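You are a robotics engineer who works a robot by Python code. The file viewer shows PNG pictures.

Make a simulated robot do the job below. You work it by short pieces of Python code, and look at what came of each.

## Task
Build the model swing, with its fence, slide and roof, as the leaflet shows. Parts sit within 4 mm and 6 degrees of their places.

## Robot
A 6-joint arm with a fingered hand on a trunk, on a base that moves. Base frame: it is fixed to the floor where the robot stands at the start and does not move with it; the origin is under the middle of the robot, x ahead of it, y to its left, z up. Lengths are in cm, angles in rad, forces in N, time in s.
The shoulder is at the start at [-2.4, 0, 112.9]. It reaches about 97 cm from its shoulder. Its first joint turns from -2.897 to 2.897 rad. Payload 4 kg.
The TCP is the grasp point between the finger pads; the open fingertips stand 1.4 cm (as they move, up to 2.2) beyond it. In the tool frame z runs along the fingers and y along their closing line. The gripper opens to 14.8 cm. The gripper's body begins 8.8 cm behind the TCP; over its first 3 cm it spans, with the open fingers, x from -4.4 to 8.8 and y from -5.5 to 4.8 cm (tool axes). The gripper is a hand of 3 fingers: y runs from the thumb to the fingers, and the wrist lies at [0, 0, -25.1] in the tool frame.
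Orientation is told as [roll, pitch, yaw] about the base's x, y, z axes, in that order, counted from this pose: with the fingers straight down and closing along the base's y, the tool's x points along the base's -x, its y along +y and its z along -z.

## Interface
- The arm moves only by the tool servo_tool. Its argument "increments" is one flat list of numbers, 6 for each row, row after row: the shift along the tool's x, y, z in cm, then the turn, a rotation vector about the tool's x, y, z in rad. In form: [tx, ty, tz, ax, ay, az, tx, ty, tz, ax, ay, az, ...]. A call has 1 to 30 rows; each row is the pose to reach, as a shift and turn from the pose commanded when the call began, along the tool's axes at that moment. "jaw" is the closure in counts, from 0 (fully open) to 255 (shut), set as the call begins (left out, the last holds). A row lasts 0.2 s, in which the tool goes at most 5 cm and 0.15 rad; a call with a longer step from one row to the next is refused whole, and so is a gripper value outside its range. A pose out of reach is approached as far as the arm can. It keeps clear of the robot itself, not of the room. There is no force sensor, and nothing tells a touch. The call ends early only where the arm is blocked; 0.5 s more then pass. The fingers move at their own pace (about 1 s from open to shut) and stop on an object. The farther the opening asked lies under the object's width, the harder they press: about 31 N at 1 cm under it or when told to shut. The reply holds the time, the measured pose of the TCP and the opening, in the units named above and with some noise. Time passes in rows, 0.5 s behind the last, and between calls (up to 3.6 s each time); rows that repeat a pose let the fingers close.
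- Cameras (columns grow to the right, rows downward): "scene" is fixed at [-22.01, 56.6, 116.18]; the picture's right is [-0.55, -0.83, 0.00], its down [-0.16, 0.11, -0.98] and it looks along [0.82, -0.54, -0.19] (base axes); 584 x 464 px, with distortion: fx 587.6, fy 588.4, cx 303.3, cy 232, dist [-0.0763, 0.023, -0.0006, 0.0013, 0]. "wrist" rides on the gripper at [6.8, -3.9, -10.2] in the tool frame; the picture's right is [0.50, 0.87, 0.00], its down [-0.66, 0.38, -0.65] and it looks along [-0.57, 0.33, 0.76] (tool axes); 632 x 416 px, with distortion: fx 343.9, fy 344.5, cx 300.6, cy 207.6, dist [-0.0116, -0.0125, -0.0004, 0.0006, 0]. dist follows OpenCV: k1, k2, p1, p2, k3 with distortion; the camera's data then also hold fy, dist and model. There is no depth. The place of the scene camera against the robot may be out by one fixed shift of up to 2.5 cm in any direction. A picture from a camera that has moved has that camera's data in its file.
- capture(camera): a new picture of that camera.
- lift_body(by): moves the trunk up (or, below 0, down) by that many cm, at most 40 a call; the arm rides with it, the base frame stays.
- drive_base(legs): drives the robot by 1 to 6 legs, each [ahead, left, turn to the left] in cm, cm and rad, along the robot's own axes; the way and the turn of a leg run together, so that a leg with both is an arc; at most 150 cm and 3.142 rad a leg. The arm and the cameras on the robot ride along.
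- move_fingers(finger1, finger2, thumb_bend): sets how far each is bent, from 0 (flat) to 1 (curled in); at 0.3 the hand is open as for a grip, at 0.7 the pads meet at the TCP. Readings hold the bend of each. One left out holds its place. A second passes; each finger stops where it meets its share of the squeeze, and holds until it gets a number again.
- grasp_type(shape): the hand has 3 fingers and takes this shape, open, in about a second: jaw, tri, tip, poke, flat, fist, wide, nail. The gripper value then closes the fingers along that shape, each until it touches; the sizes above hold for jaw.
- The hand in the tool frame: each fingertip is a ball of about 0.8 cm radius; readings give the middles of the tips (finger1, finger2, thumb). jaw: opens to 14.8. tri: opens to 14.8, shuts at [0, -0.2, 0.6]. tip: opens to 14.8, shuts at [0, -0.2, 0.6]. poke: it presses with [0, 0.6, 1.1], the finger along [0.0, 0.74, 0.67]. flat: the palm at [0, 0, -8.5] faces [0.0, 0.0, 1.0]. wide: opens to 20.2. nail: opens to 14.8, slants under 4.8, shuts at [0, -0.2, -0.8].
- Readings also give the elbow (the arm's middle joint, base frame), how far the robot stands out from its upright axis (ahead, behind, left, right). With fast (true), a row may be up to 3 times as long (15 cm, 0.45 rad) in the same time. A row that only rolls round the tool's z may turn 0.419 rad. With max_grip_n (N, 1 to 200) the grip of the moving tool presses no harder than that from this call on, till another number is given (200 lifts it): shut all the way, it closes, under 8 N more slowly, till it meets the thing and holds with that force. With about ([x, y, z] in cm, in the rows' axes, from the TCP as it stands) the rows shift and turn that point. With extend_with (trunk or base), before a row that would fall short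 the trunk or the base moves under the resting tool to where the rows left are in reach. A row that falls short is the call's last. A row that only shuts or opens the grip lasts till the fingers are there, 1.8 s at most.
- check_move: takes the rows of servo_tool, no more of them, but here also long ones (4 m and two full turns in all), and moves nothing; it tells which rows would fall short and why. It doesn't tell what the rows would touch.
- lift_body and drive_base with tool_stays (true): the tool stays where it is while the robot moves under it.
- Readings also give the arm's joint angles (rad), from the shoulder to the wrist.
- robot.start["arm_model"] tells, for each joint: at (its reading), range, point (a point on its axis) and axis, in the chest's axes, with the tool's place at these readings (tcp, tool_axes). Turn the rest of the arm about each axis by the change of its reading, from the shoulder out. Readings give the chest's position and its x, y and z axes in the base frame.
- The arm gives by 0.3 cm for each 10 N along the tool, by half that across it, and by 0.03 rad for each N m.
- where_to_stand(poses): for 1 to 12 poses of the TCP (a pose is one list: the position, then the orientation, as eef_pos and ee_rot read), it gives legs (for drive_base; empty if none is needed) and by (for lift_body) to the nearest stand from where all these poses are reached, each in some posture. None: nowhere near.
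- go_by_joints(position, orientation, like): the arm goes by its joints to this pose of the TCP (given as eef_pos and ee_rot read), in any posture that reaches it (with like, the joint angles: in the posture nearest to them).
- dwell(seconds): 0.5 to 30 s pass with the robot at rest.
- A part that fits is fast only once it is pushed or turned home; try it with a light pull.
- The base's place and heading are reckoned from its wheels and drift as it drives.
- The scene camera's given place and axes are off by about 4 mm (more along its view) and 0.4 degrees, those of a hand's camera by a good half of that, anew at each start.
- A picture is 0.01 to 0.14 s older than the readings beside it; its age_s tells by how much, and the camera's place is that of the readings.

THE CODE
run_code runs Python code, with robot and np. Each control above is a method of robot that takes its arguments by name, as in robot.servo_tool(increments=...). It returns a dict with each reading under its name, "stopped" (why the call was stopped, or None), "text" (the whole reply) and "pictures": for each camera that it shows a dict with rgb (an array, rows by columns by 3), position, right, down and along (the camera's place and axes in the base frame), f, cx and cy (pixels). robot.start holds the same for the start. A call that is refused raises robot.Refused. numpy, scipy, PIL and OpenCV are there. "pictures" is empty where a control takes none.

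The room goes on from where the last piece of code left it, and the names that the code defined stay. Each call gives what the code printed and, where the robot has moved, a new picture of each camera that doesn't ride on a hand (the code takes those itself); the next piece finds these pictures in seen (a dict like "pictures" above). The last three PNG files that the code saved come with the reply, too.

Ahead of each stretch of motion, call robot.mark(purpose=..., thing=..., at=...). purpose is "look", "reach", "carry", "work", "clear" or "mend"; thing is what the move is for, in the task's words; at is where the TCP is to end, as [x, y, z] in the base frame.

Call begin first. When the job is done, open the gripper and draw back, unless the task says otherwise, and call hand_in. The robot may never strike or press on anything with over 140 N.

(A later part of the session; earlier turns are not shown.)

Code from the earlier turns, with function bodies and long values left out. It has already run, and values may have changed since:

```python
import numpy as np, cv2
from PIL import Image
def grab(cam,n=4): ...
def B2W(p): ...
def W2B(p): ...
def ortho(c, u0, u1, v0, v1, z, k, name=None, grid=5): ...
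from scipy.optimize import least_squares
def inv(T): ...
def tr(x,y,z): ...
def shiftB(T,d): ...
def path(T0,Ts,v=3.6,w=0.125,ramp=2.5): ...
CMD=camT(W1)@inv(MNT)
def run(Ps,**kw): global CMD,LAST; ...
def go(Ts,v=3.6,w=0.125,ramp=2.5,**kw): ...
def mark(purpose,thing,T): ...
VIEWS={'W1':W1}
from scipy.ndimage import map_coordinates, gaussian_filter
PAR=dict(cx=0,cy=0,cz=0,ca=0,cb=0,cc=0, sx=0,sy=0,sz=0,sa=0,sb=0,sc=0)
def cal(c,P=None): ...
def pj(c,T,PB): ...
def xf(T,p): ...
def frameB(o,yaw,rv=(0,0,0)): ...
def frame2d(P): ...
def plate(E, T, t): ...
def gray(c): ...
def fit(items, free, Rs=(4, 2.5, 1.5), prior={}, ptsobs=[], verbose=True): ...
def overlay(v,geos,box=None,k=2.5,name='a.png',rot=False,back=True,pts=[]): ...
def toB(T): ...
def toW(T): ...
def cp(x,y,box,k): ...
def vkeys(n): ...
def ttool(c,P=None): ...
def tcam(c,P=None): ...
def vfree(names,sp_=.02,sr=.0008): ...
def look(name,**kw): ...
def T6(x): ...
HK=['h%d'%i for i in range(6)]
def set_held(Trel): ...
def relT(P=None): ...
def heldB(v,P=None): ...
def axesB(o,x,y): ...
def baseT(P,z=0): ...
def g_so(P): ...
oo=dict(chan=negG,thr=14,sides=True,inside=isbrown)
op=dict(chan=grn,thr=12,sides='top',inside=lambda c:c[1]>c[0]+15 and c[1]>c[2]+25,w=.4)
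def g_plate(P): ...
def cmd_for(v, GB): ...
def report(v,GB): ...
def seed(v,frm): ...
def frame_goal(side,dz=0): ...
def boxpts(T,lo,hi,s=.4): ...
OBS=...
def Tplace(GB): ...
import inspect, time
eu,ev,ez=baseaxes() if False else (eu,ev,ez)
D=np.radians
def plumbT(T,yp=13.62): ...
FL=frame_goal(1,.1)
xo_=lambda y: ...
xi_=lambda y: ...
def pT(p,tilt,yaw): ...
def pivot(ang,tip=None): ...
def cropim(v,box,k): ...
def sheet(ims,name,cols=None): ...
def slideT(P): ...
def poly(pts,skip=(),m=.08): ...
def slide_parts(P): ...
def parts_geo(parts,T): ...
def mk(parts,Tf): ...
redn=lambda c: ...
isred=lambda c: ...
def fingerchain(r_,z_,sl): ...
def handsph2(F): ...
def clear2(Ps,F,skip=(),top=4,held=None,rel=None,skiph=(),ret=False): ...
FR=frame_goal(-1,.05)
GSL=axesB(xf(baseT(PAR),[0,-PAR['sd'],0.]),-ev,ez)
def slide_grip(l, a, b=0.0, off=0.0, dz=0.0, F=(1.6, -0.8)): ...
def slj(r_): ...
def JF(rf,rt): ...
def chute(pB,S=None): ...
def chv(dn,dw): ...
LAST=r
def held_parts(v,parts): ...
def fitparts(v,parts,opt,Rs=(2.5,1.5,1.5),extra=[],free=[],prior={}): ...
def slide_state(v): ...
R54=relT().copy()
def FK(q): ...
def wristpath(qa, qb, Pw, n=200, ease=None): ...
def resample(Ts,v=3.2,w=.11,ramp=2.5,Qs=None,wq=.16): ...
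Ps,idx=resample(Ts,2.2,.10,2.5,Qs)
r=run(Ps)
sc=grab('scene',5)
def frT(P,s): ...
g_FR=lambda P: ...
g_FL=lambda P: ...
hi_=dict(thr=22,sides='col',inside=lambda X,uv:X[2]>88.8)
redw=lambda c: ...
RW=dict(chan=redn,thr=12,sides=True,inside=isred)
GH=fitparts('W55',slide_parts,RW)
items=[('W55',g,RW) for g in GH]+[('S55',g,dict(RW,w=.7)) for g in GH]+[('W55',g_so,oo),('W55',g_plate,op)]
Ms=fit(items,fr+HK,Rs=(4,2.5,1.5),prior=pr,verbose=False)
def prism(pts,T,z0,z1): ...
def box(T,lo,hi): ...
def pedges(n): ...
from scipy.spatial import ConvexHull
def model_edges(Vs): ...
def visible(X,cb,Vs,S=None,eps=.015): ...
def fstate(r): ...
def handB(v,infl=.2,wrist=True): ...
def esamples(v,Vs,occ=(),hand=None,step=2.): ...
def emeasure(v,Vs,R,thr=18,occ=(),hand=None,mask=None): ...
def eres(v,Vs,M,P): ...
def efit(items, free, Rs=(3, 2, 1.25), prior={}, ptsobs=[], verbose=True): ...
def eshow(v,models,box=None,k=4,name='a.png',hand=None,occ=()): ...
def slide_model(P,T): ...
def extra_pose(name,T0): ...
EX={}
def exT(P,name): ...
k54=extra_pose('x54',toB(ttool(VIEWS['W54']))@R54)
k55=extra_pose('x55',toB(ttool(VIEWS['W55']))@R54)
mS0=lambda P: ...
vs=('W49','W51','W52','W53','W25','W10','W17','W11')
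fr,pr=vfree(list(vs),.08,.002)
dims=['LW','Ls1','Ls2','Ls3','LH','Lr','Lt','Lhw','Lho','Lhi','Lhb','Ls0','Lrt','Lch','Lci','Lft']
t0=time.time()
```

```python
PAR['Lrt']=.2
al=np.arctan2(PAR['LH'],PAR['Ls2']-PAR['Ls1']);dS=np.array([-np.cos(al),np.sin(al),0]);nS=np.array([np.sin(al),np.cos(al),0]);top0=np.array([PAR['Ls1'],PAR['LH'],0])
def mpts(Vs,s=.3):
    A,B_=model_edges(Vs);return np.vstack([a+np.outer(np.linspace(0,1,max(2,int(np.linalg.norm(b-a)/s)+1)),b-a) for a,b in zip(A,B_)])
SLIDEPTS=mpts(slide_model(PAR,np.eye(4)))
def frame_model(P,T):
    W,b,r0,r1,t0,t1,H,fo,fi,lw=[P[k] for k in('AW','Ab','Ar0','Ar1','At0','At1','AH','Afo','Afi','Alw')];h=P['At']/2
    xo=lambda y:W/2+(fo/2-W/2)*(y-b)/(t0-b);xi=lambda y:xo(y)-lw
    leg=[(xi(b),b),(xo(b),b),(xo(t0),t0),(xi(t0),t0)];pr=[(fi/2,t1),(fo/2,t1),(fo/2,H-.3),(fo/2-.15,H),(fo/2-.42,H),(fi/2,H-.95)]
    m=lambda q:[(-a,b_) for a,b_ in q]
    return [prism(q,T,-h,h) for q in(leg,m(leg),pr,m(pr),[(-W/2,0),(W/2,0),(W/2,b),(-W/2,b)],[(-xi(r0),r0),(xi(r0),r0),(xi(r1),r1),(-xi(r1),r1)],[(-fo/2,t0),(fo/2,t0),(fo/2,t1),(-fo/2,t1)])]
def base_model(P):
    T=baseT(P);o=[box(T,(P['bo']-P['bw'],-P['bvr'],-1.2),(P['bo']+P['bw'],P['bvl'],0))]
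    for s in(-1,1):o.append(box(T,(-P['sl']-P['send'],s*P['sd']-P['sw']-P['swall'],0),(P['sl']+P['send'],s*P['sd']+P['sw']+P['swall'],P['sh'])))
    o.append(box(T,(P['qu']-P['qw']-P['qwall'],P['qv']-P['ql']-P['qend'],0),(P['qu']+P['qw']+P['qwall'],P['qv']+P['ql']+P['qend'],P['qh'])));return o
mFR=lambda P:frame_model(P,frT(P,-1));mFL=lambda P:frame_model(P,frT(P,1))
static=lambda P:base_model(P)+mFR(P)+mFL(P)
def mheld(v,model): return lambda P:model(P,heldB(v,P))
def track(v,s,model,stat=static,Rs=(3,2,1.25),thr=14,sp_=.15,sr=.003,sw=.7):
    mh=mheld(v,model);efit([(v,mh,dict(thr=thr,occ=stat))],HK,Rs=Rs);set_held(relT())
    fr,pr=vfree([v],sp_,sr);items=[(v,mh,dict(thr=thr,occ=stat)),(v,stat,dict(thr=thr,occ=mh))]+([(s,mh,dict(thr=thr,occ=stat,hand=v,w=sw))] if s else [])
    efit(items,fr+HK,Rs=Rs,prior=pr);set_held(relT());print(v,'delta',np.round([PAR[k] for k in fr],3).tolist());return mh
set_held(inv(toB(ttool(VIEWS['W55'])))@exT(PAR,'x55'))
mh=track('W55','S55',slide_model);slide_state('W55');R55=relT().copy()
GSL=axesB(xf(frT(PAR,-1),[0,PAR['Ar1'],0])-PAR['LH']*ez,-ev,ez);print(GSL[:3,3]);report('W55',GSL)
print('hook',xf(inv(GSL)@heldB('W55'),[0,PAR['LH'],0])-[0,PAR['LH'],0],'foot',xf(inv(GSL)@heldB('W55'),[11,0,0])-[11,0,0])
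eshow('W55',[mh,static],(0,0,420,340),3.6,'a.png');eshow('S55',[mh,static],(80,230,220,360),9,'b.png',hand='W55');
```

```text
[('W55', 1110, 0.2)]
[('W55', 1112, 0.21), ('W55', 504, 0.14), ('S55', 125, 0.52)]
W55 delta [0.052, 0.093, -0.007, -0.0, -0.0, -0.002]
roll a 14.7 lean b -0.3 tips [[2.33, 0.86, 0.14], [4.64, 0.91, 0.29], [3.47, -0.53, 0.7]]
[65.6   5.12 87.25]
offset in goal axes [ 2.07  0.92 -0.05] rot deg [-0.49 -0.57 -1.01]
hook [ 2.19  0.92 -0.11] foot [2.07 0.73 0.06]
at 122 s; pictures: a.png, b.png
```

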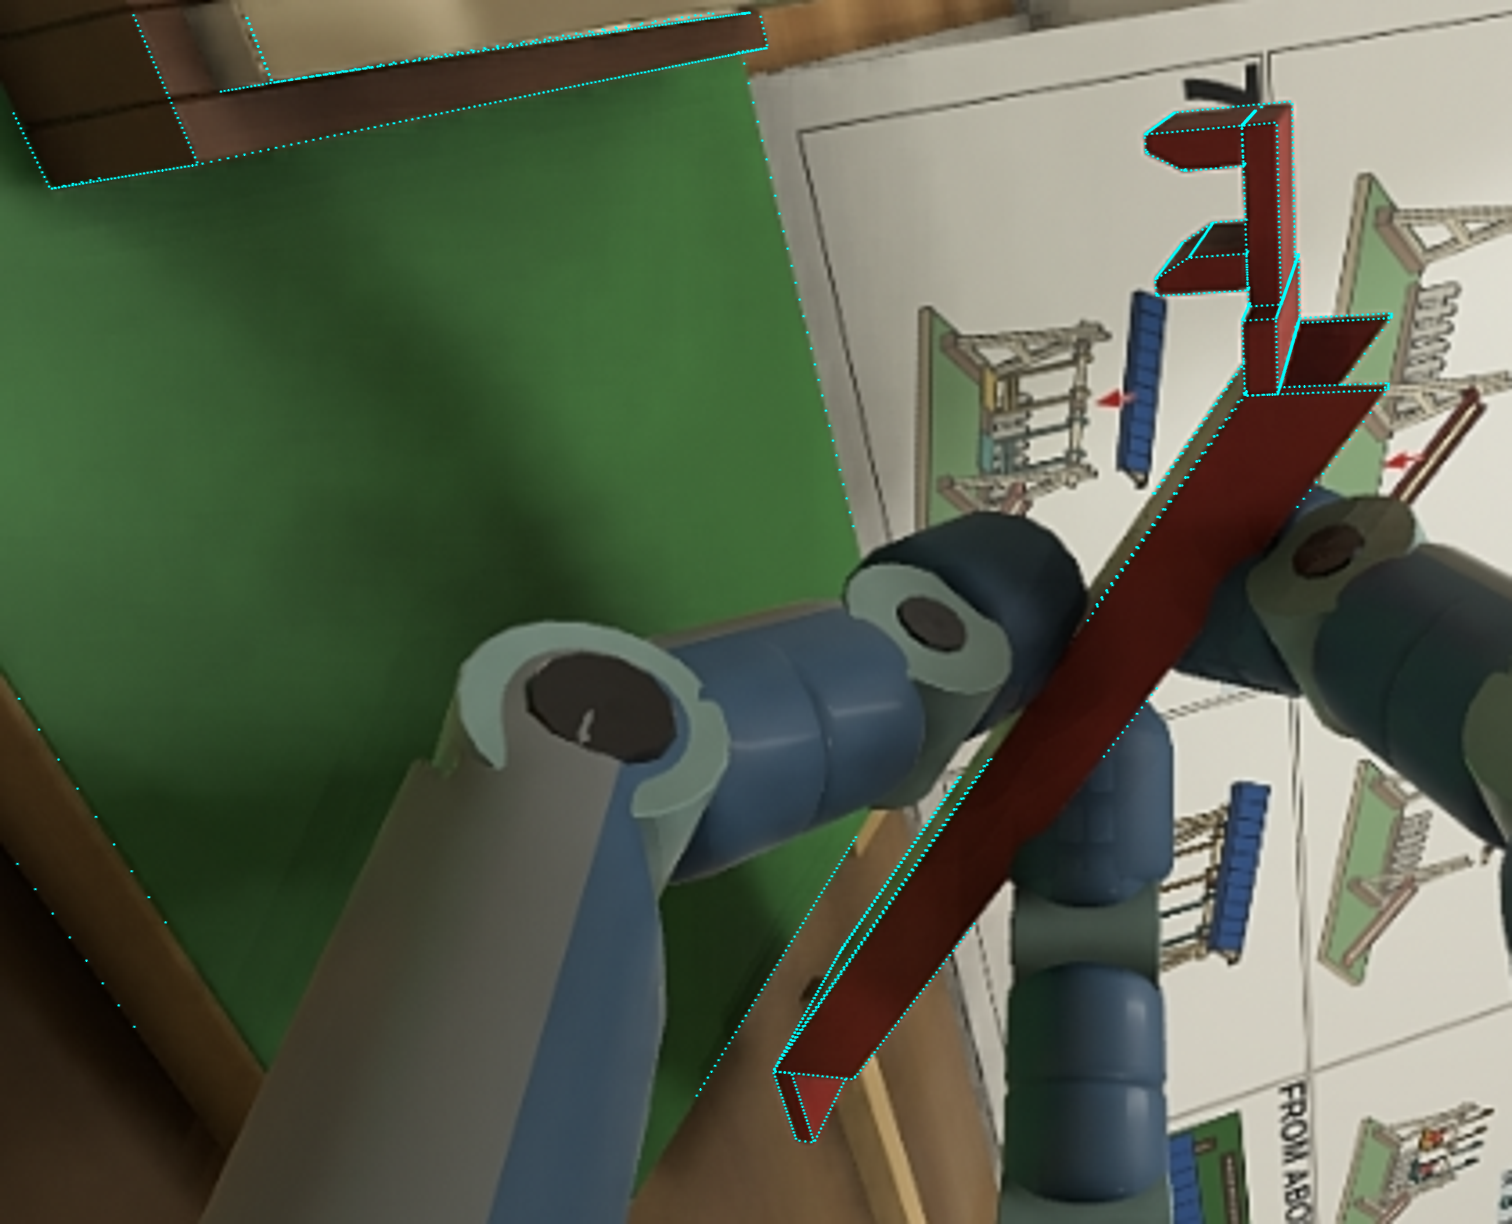

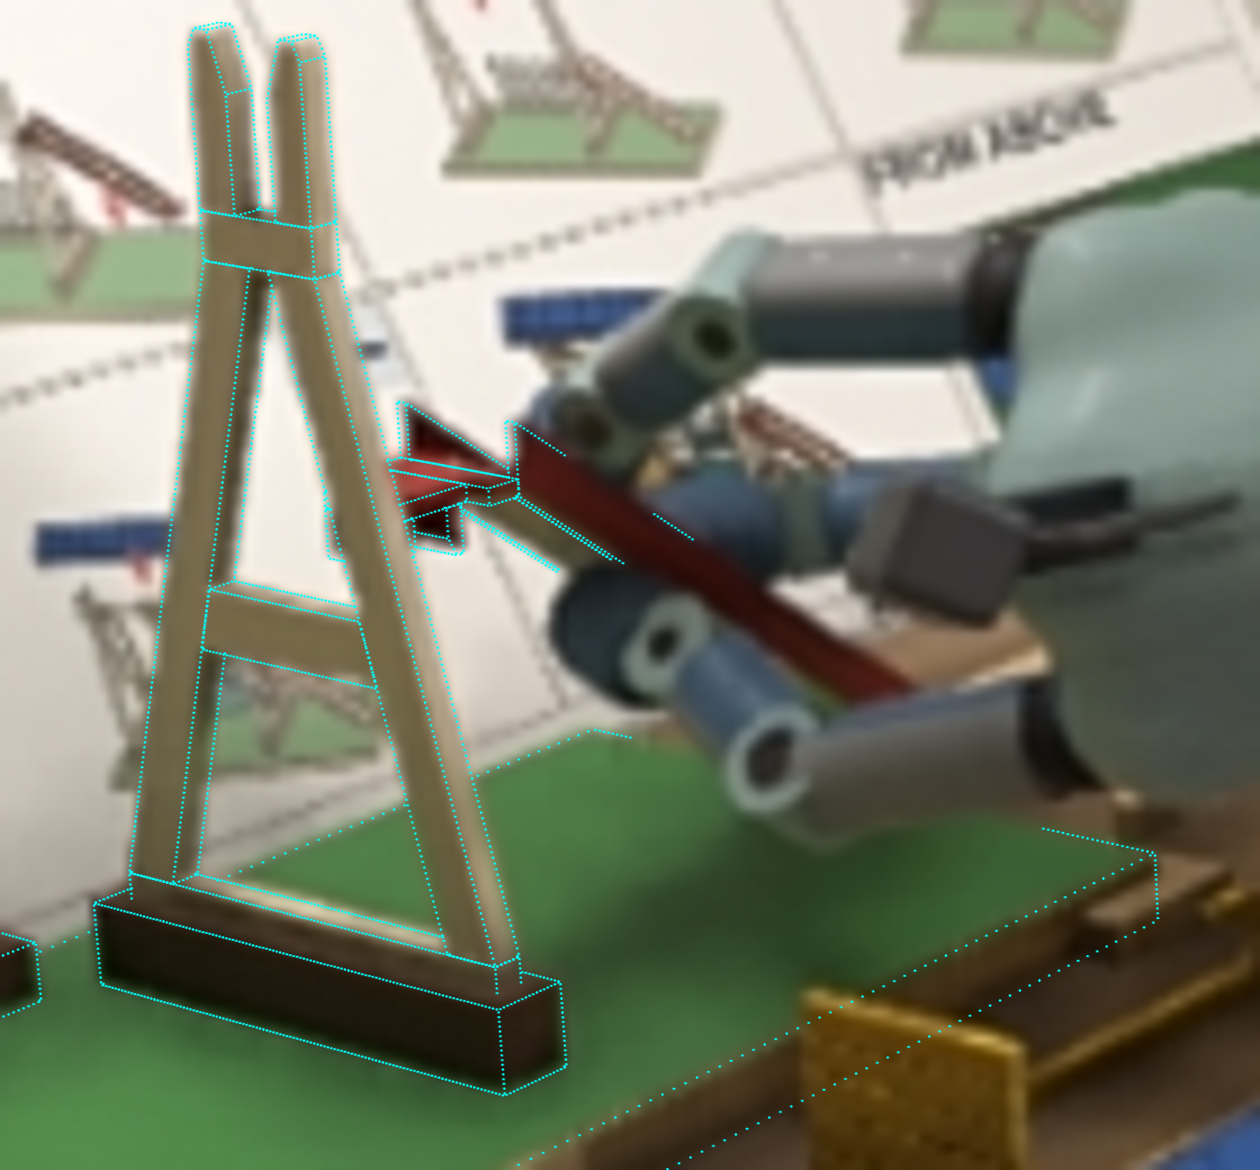

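```python
OBS['frameR']=mpts(mFR(PAR));OBS['frameL']=mpts(mFL(PAR))
WP=[cmd_for('W55',GSL@tr(1.3,1.2,0)),cmd_for('W55',GSL@tr(0,1.15,0))]
Ps=path(CMD,WP,.6,.04,1.5);clear2(Ps,fstate(LAST),held=SLIDEPTS,top=4)
r=run(Ps)
def snap(n,frm=None,ns=5):
    v='W%d'%n;s='S%d'%n;c=look(v,save=False)
    if frm: seed(v,frm)
    else:
        for k in vkeys(v):PAR[k]=0.
    sc=grab('scene',ns);sc['name']=s;VIEWS[s]=sc;return v,s
def slide_rep(v):
    report(v,GSL);Dm=inv(GSL)@heldB(v);print('hook',xf(Dm,[0,PAR['LH'],0])-[0,PAR['LH'],0],'foot',xf(Dm,[11,0,0])-[11,0,0])
v,s=snap(56,'W55');mh=track(v,s,slide_model);slide_state(v);slide_rep(v)
eshow(v,[mh,static],(150,0,470,200),4.5,'a.png');eshow(s,[mh,static],(80,260,180,350),11,'b.png',hand=v);
```

```text
part-frameR (0.2, 4)
   part-plate (1.1, 0)
   hand-frameR (1.64, 5, [-0.0, -3.3, -2.5])
   hand-sockR (2.02, 5, [-0.0, -4.7, -4.1])
t 123.0 stop None posB [64.44  0.67 93.66] err [-0.2  -0.06  0.03] rot [-0.003, -0.004, -0.001] w 0.45 bend [0.66, 0.67, 0.7] q [-0.387, 0.778, 0.0, 2.253, 0.248, -1.395, 0.62]
W56 tool-cmd [-0.07  0.01 -0.18] [-0.0024, -0.0016, -0.0007] sd [0. 0. 0.]
[('W56', 998, 0.22)]
[('W56', 997, 0.22), ('W56', 1799, 0.18), ('S56', 102, 0.24)]
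W56 delta [0.049, -0.013, -0.119, 0.001, -0.001, 0.005]
roll a 14.7 lean b -0.4 tips [[2.32, 0.86, 0.15], [4.63, 0.91, 0.31], [3.47, -0.53, 0.71]]
offset in goal axes [0.04 1.41 0.09] rot deg [-0.04 -0.19 -0.28]
hook [0.07 1.41 0.09] foot [0.04 1.35 0.13]
at 123 s; pictures: scene, a.png, b.png
```

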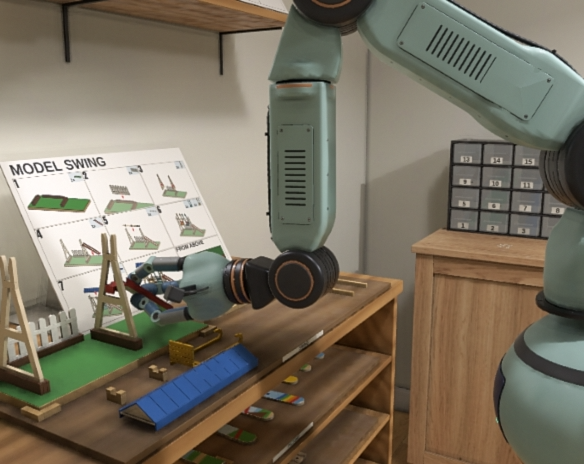

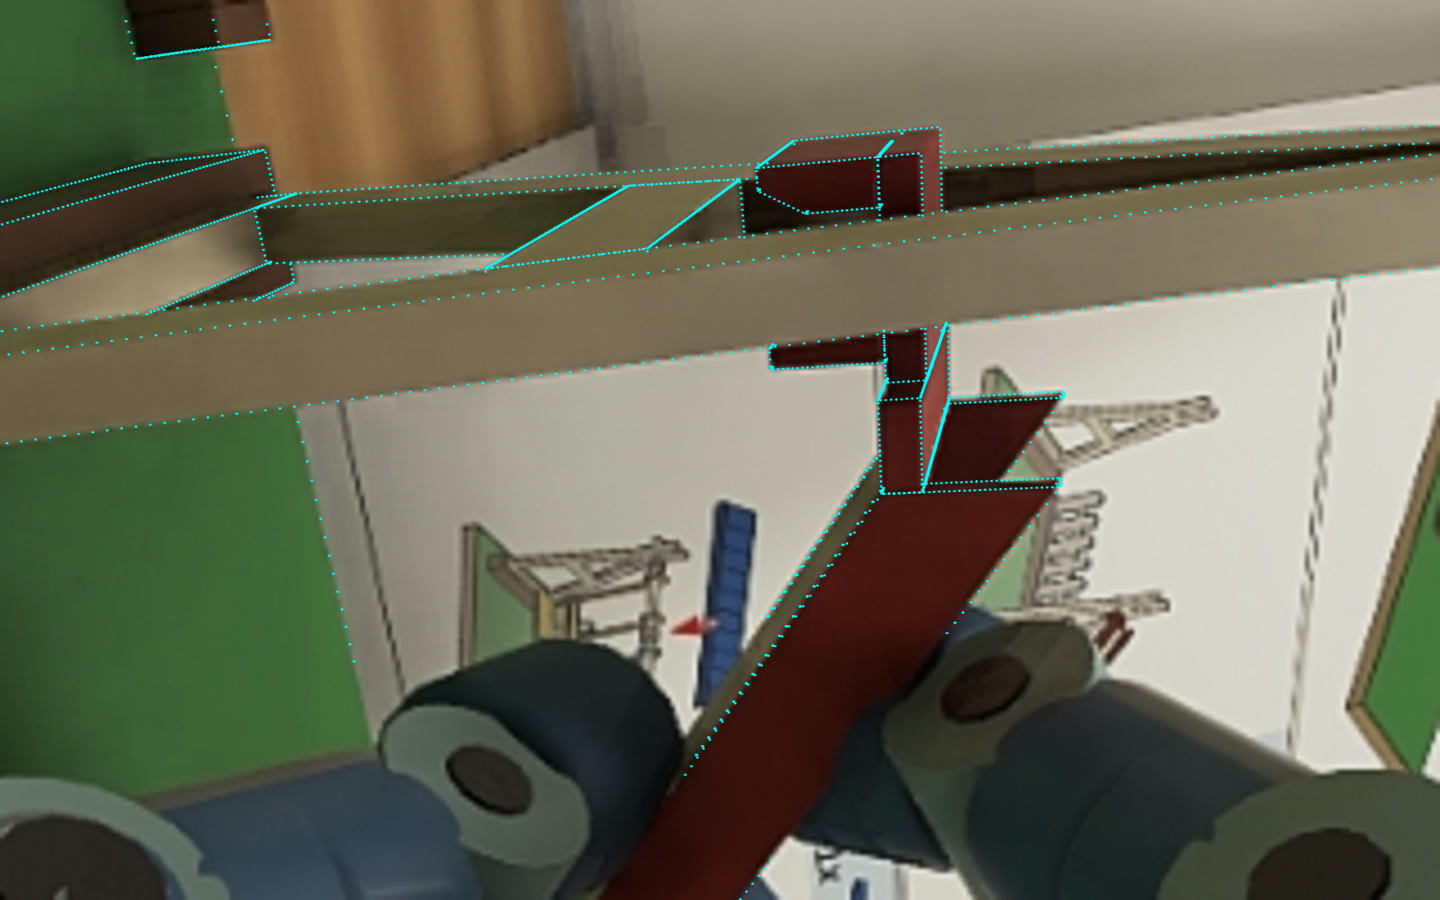

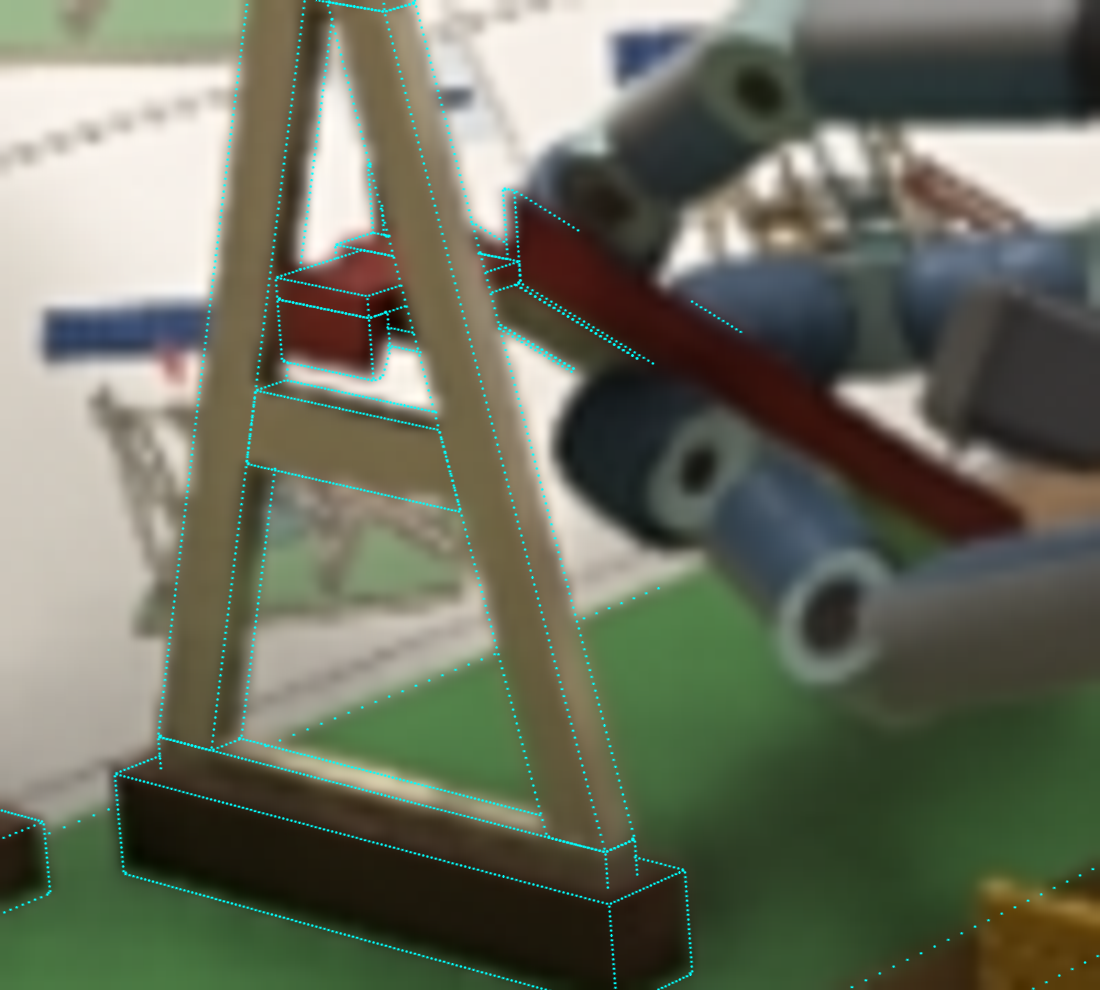

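```python
r=go([cmd_for('W56',GSL@tr(0,.8,0)),cmd_for('W56',GSL@tr(0,.03,0))],.4,.04,1.5)
v,s=snap(57,'W56');mh=track(v,s,slide_model);slide_state(v);slide_rep(v);print(r['fingertips'])
eshow(v,[mh,static],(150,0,470,340),3.5,'a.png');eshow(s,[mh,static],(80,260,200,360),10,'b.png',hand=v);
```

```text
t 124.2 stop None posB [64.45  0.9  92.15] err [-0.29  0.12 -0.12] rot [-0.002, 0.004, -0.003] w 0.45 bend [0.66, 0.67, 0.7] q [-0.384, 0.824, 0.0, 2.229, 0.236, -1.417, 0.616]
W57 tool-cmd [ 0.02 -0.1  -0.08] [-0.003, 0.0047, -0.006] sd [0. 0. 0.]
[('W57', 853, 0.22)]
[('W57', 876, 0.22), ('W57', 940, 0.49), ('S57', 88, 0.37)]
W57 delta [0.004, 0.039, -0.059, 0.001, -0.003, 0.0]
roll a 14.4 lean b -0.6 tips [[2.32, 0.85, 0.18], [4.63, 0.92, 0.32], [3.49, -0.54, 0.73]]
offset in goal axes [-0.08 -0.02 -0.13] rot deg [-0.12  0.18 -0.03]
hook [-0.07 -0.02 -0.15] foot [-0.08 -0.02 -0.17]
[[1.15, 0.69, 0.77], [-1.16, 0.7, 0.59], [0.0, -0.8, 0.57]]
at 124 s; pictures: scene, a.png, b.png
```

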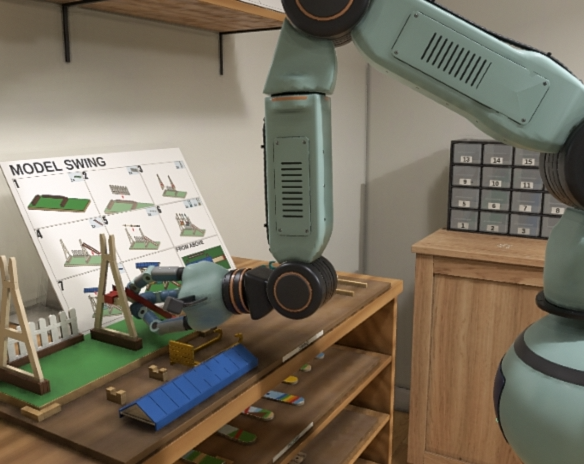

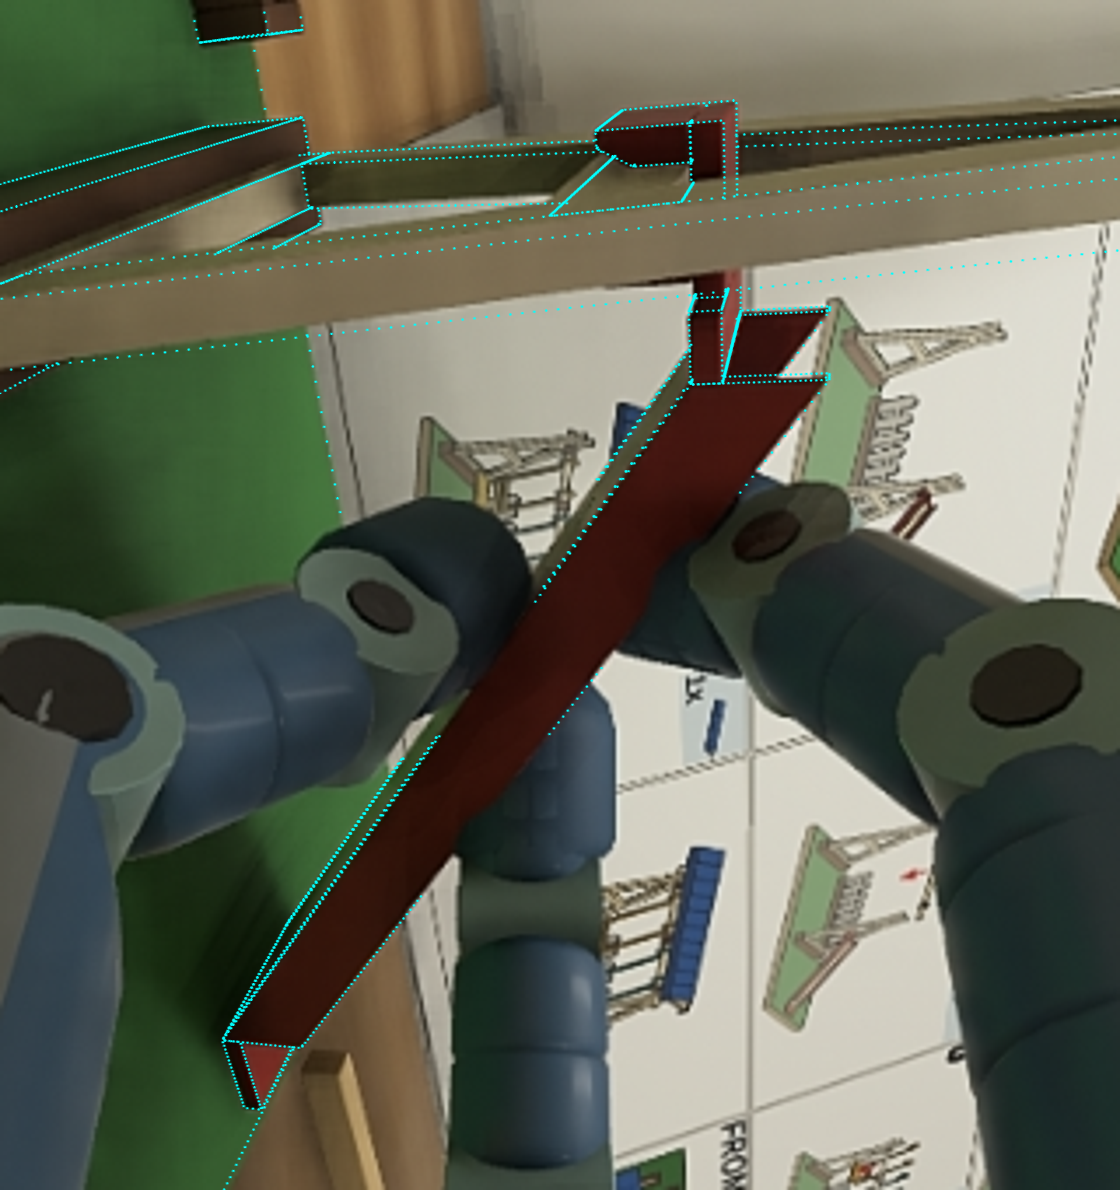

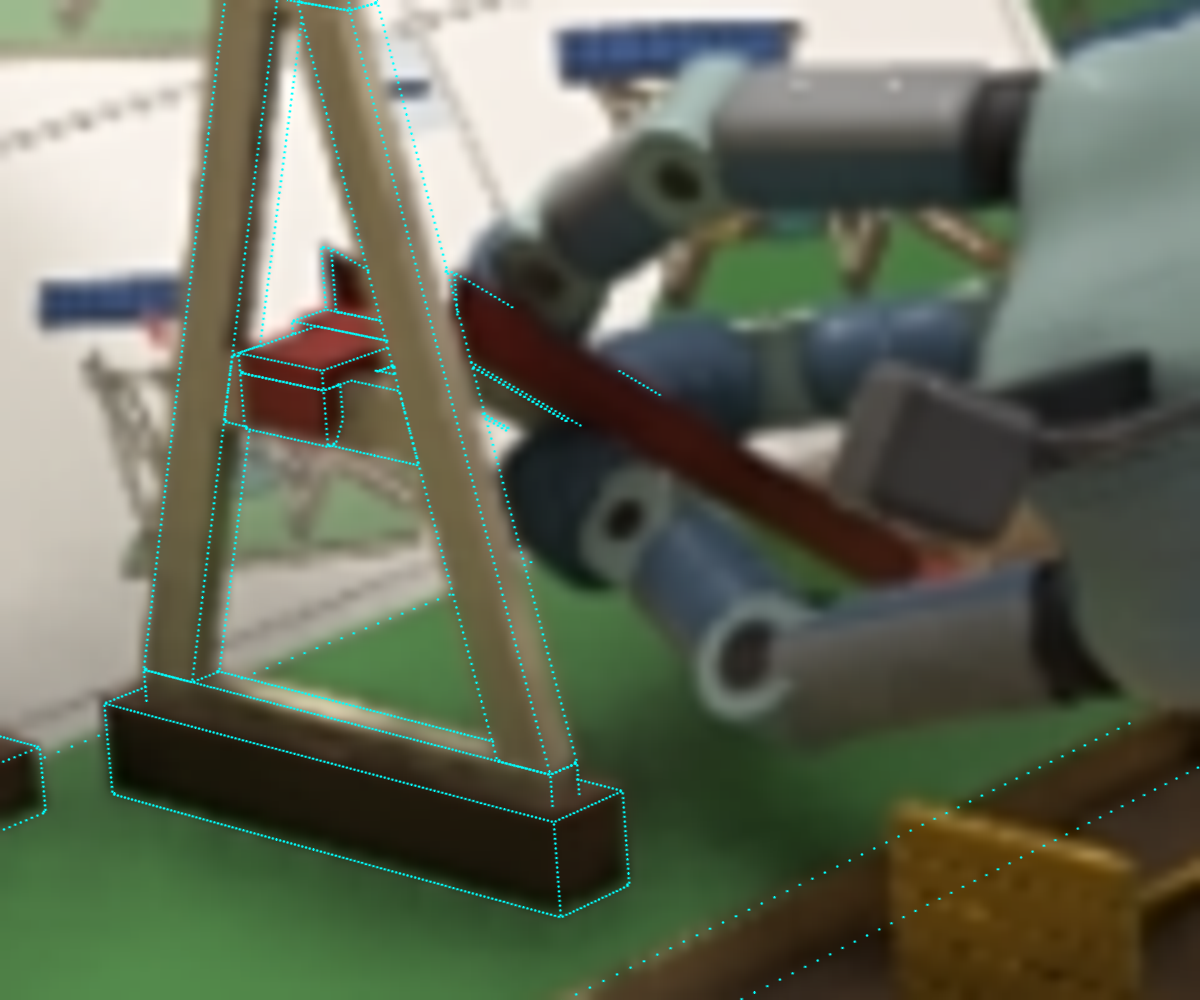

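```python
PAR['FRa']=-.025
fr,pr=vfree([v],.15,.003)
efit([(v,static,dict(thr=14,occ=mh)),(v,mh,dict(thr=14,occ=static)),(s,mFR,dict(thr=14,occ=lambda P:mh(P)+base_model(P),hand=v))],['FRa']+fr+HK,Rs=(4,2.5,1.5),prior=pr);set_held(relT())
print('lean deg',np.degrees(PAR['FRa']));slide_rep(v)
eshow(v,[mh,static],(100,0,470,150),4,'a.png');
```

```text
[('W57', 1604, 0.24), ('W57', 915, 0.23), ('S57', 309, 0.21)]
lean deg -0.8781420120402867
offset in goal axes [-0.1   0.01 -0.1 ] rot deg [-0.06  0.18 -0.32]
hook [-0.06  0.01 -0.11] foot [-0.1  -0.05 -0.13]
at 124 s; pictures: a.png
```

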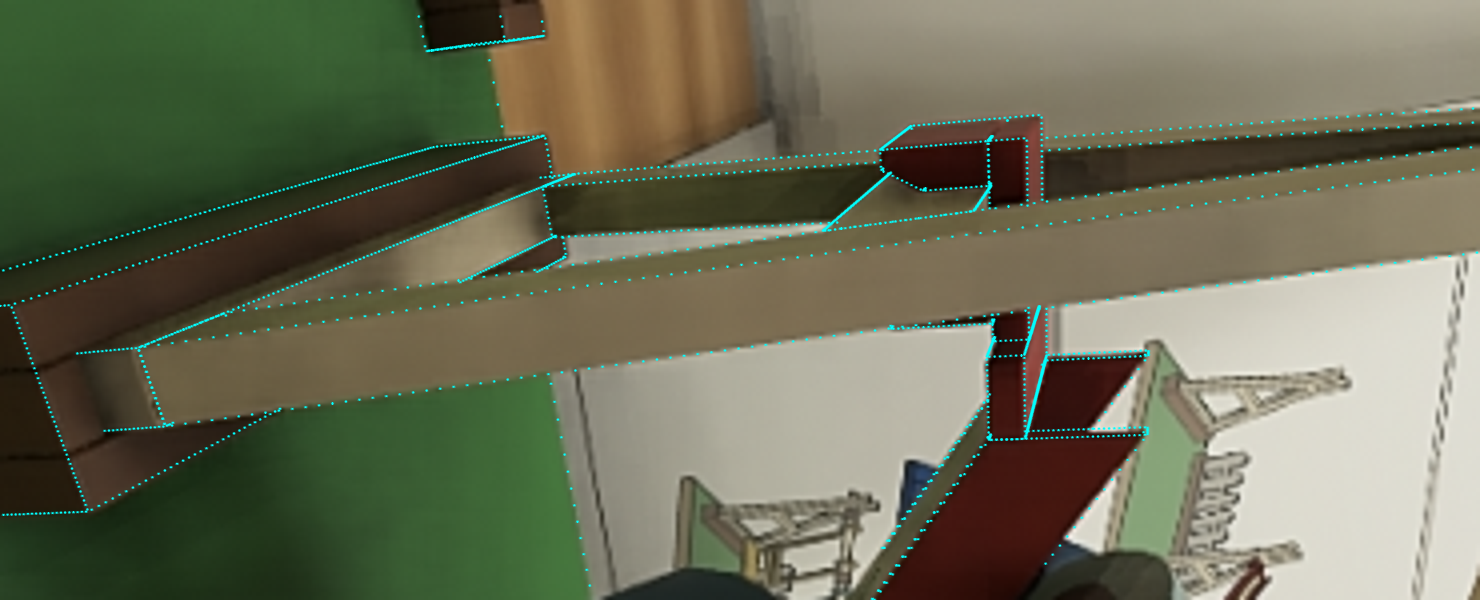

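```python
SLf=heldB('W57');OBS['frameR']=mpts(mFR(PAR))
sheet([cropim('W3',(230,130,400,390),4.5),cropim('W51',(330,270,440,416),7)],'a.png')
cropim('S48',(280,265,365,310),16).save('b.png')
a=ortho(cal(VIEWS['W3']),46,58,-44,-21,86.7,60,grid=1);b=ortho(cal(VIEWS['W1']),46,58,-44,-21,86.7,60,grid=1)
sheet([Image.fromarray(a),Image.fromarray(b)],'c.png',1)
```

```text
at 124 s; pictures: a.png, b.png, c.png
```

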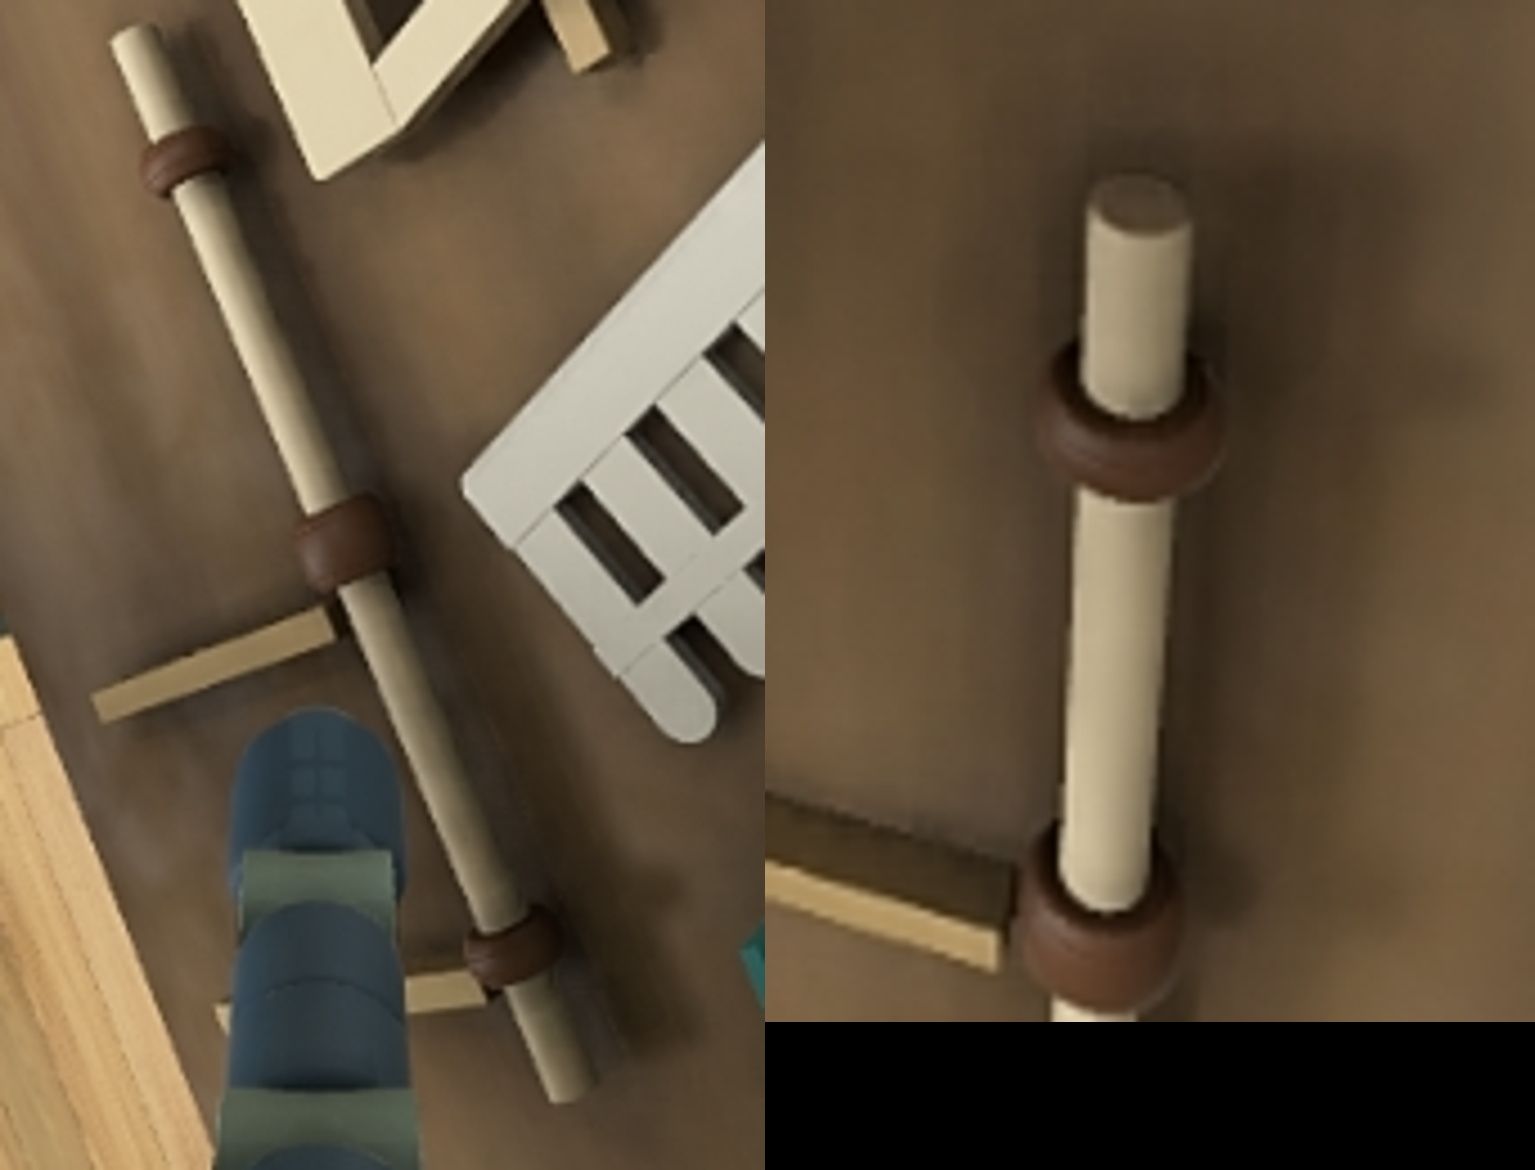

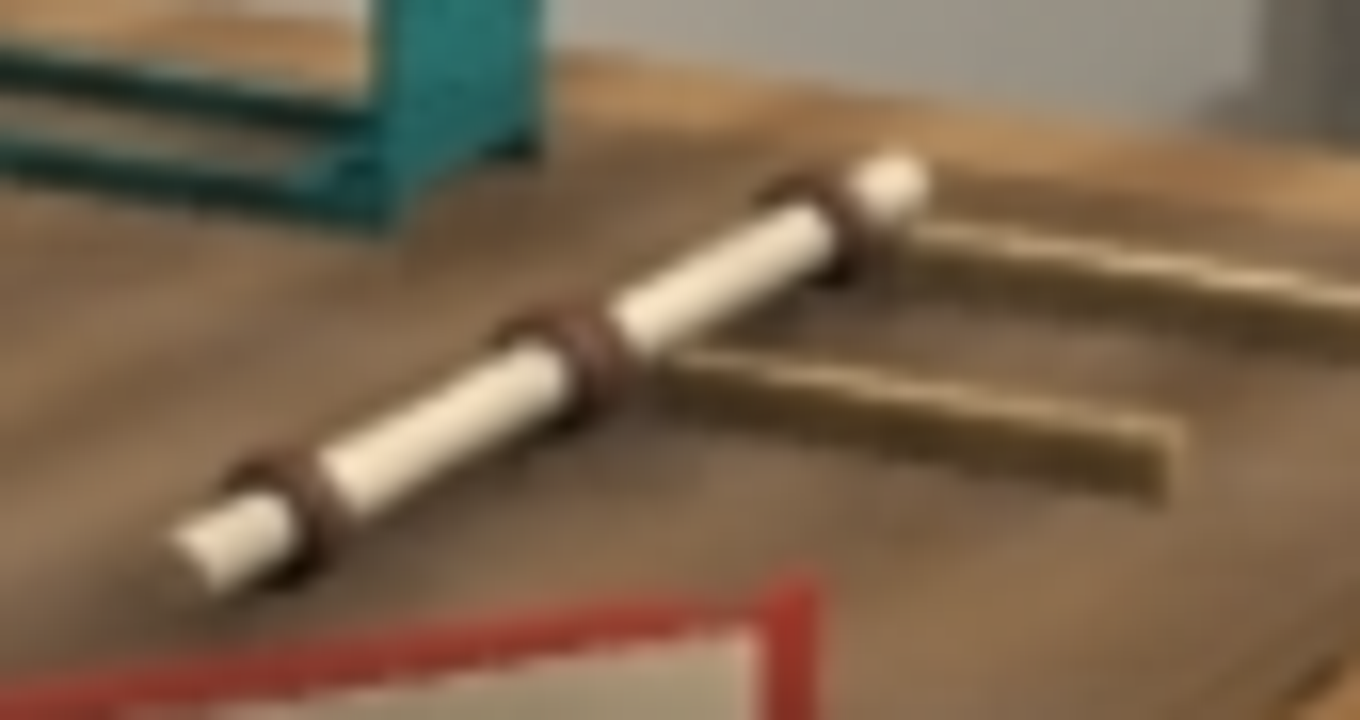

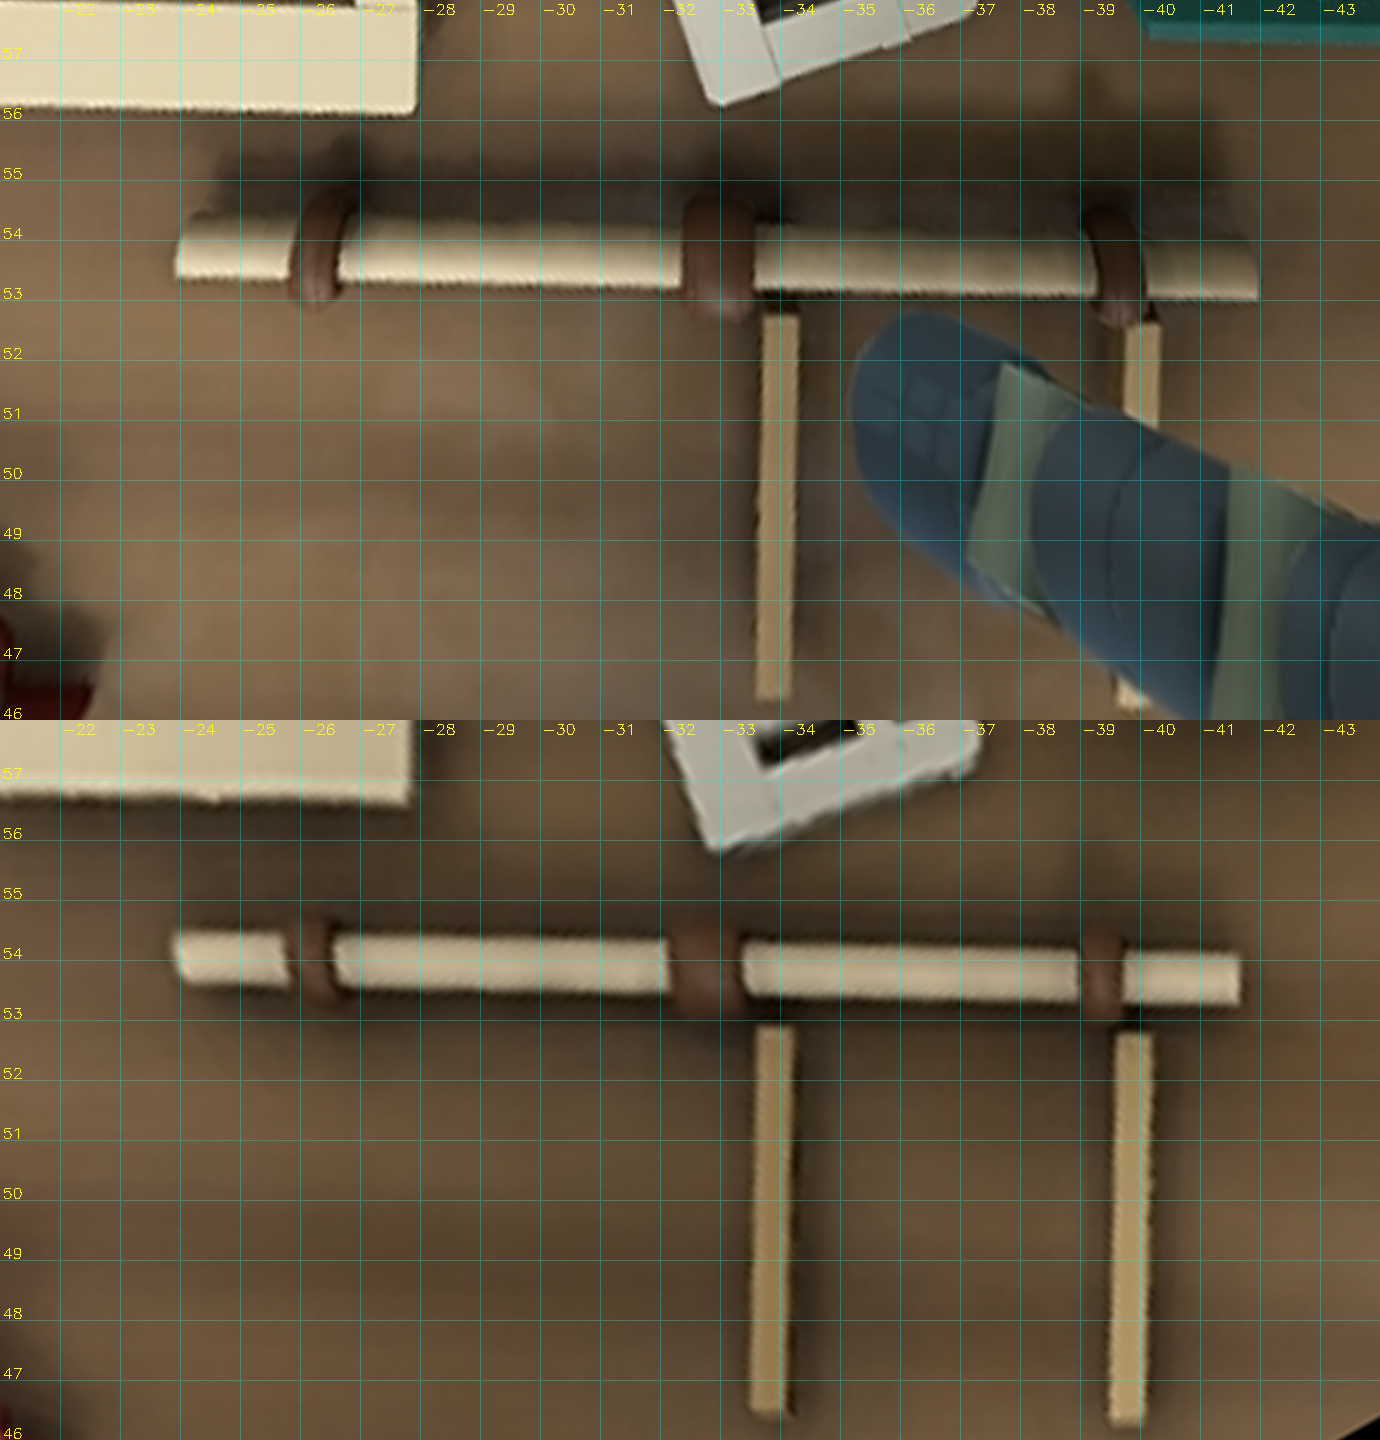

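```python
PAR.update(Mu=53.8,Mv=-32.8,Mz=86.75,My=-.02,ML=8.9,Mr=.4,Mc=6.6,Mcw=.4,Mmw=.6,MR=.75)
def beamT(P): return frameB([P['Mu'],P['Mv'],P['Mz']],P['My']+np.pi/2)   # x along +v
def beam_model_for(v):
    def model(P,T):
        cb=W2B(tcam(VIEWS[v])[:3,3]);d=cb-T[:3,3];F=axesB(T[:3,3],T[:3,0],np.cross(d,T[:3,0]));L,r_,c_,cw,mw,R=[P[k] for k in('ML','Mr','Mc','Mcw','Mmw','MR')]
        o=[box(F,(a,-r_,-.001),(b,r_,.001)) for a,b in((-L,-c_-cw),(-c_+cw,-mw),(mw,c_-cw),(c_+cw,L))]
        o+=[box(F,(x-w*.45,-R,-.001),(x+w*.45,R,.001)) for x,w in((-c_,cw),(0,mw),(c_,cw))]
        return o
    return model
def ring(T,x0,x1,r_,n=16):
    t=np.arange(n)*2*np.pi/n;return prism(np.c_[r_*np.cos(t),r_*np.sin(t)],T@axesB([0,0,0],[0,1,0],[0,0,1]),x0,x1)
def beam_solid(P,T): return [ring(T,-P['ML'],P['ML'],P['Mr'])]+[ring(T,x-w,x+w,P['MR']) for x,w in((-P['Mc'],P['Mcw']),(0,P['Mmw']),(P['Mc'],P['Mcw']))]
def sil_mask(Tf,r_key='Mr'):
    def m(X):
        p=xf(inv(Tf()),X);rad=np.hypot(p[:,1],p[:,2]);ax=np.abs(p[:,0]);P=PAR
        return (np.abs(rad-P['Mr'])<.01)&(ax>P['Mmw']+.5)&(np.abs(ax-P['Mc'])>P['Mcw']+.5)&(ax<P['ML']-.2)|(np.abs(rad-P['MR'])<.01)
    return m
vs=('W3','W5','W8','W10','W1','W51','W52','S48')
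fr,pr=vfree(['W51','W52'],.05,.001);pr={k:(PAR[k],s_) for k,(m_,s_) in pr.items()}
items=[(v,(lambda P,v=v:beam_model_for(v)(P,beamT(P))),dict(thr=14,mask=sil_mask(lambda:beamT(PAR)))) for v in vs]
b3=(230,130,400,390);b51=(330,270,440,416)
ax=lambda x:(lambda P:xf(beamT(P),[x(P),0,0]))
po=[('W51',ax(lambda P:P['ML']),cp(1138-765,205,b51,7),2),('W3',ax(lambda P:P['ML']),cp(137,33,b3,4.5),1),('W3',ax(lambda P:-P['ML']),cp(573,1090,b3,4.5),1),('W3',ax(lambda P:0),cp(347,541,b3,4.5),1),('W3',ax(lambda P:P['Mc']),cp(186,162,b3,4.5),1),('W3',ax(lambda P:-P['Mc']),cp(513,946,b3,4.5),1),('W51',ax(lambda P:P['Mc']),cp(1130-765,420,b51,7),1),('W51',ax(lambda P:0),cp(1098-765,915,b51,7),1)]
efit(items,['Mu','Mv','Mz','My','ML','Mr','Mc','MR'],ptsobs=po);print({k:round(PAR[k],3) for k in PAR if k[0]=='M'})
sheet([eshow(v,[lambda P:beam_model_for(v)(P,beamT(P))],b,k,None) for v,b,k in(('W3',b3,4),('W51',b51,6))],'a.png')
OBS['slide']=mpts(slide_model(PAR,SLf));OBS['beam']=mpts(beam_solid(PAR,beamT(PAR)));BEAMPTS=mpts(beam_solid(PAR,np.eye(4)))
OBS['rails']=np.vstack([boxpts(np.eye(4),[46.3,vv-.3,86],[52.95,vv+.3,86.8]) for vv in(-33.9,-39.85)])
GB=axesB(xf(baseT(PAR),[0,0,.1+PAR['At1']+.4]),ev,-eu);print(GB.round(2))
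def beam_grip(x,tilt=0,y=-.3,z=-.75): return tr(x,0,0)@T6([0,0,0,D(tilt),0,0])@axesB([0,0,0],[1,0,0],[0,-1,0])@tr(0,-y,-z)
NF=lambda r_:[(r_,-.8,70)]*3
for x in(2.4,2.8,3.2):
    for t in(-12,0,12):
        T=toW(GB@beam_grip(x,t));print(x,t,toB(T)[:3,2].round(2),[(k,q[0]) for k,q in clear2([T],NF(1.3),top=2,ret=True)],[(k,q[0]) for k,q in clear2([T],NF(2.2),top=1,ret=True)],[(k,q[0]) for k,q in clear2([shiftB(T,[0,0,3.2])],NF(1.3),top=1,ret=True)])
```

```text
Traceback (most recent call last):
  File "code111", line 56, in efit
    Ms=[emeasure(v,m(PAR),R,o.get('thr',18),o['occ'](PAR) if 'occ' in o else (),o.get('hand'),o.get('mask')) for v,m,o in items]
        ~~~~~~~~^^^^^^^^^^^^^^^^^^^^^^^^^^^^^^^^^^^^^^^^^^^^^^^^^^^^^^^^^^^^^^^^^^^^^^^^^^^^^^^^^^^^^^^^^^^^
  File "code111", line 42, in emeasure
    I,Ss,X,uv,tg=esamples(v,Vs,occ,hand)
                 ~~~~~~~~^^^^^^^^^^^^^^^
  File "code111", line 38, in esamples
    S=handB(v) if 'tool' in c else (handB(hand,wrist=False) if hand else None)
      ~~~~~^^^
  File "code111", line 28, in handB
    c=VIEWS[v];S=handsph2(fstate(c['r']));S=S[:45] if wrist else S;return np.c_[xf(toB(ttool(c)),S[:,:3]),S[:,3]+infl]
                                 ~^^^^^
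KeyError: 'r'
at 124 s; pictures: none, as the robot has not moved
```

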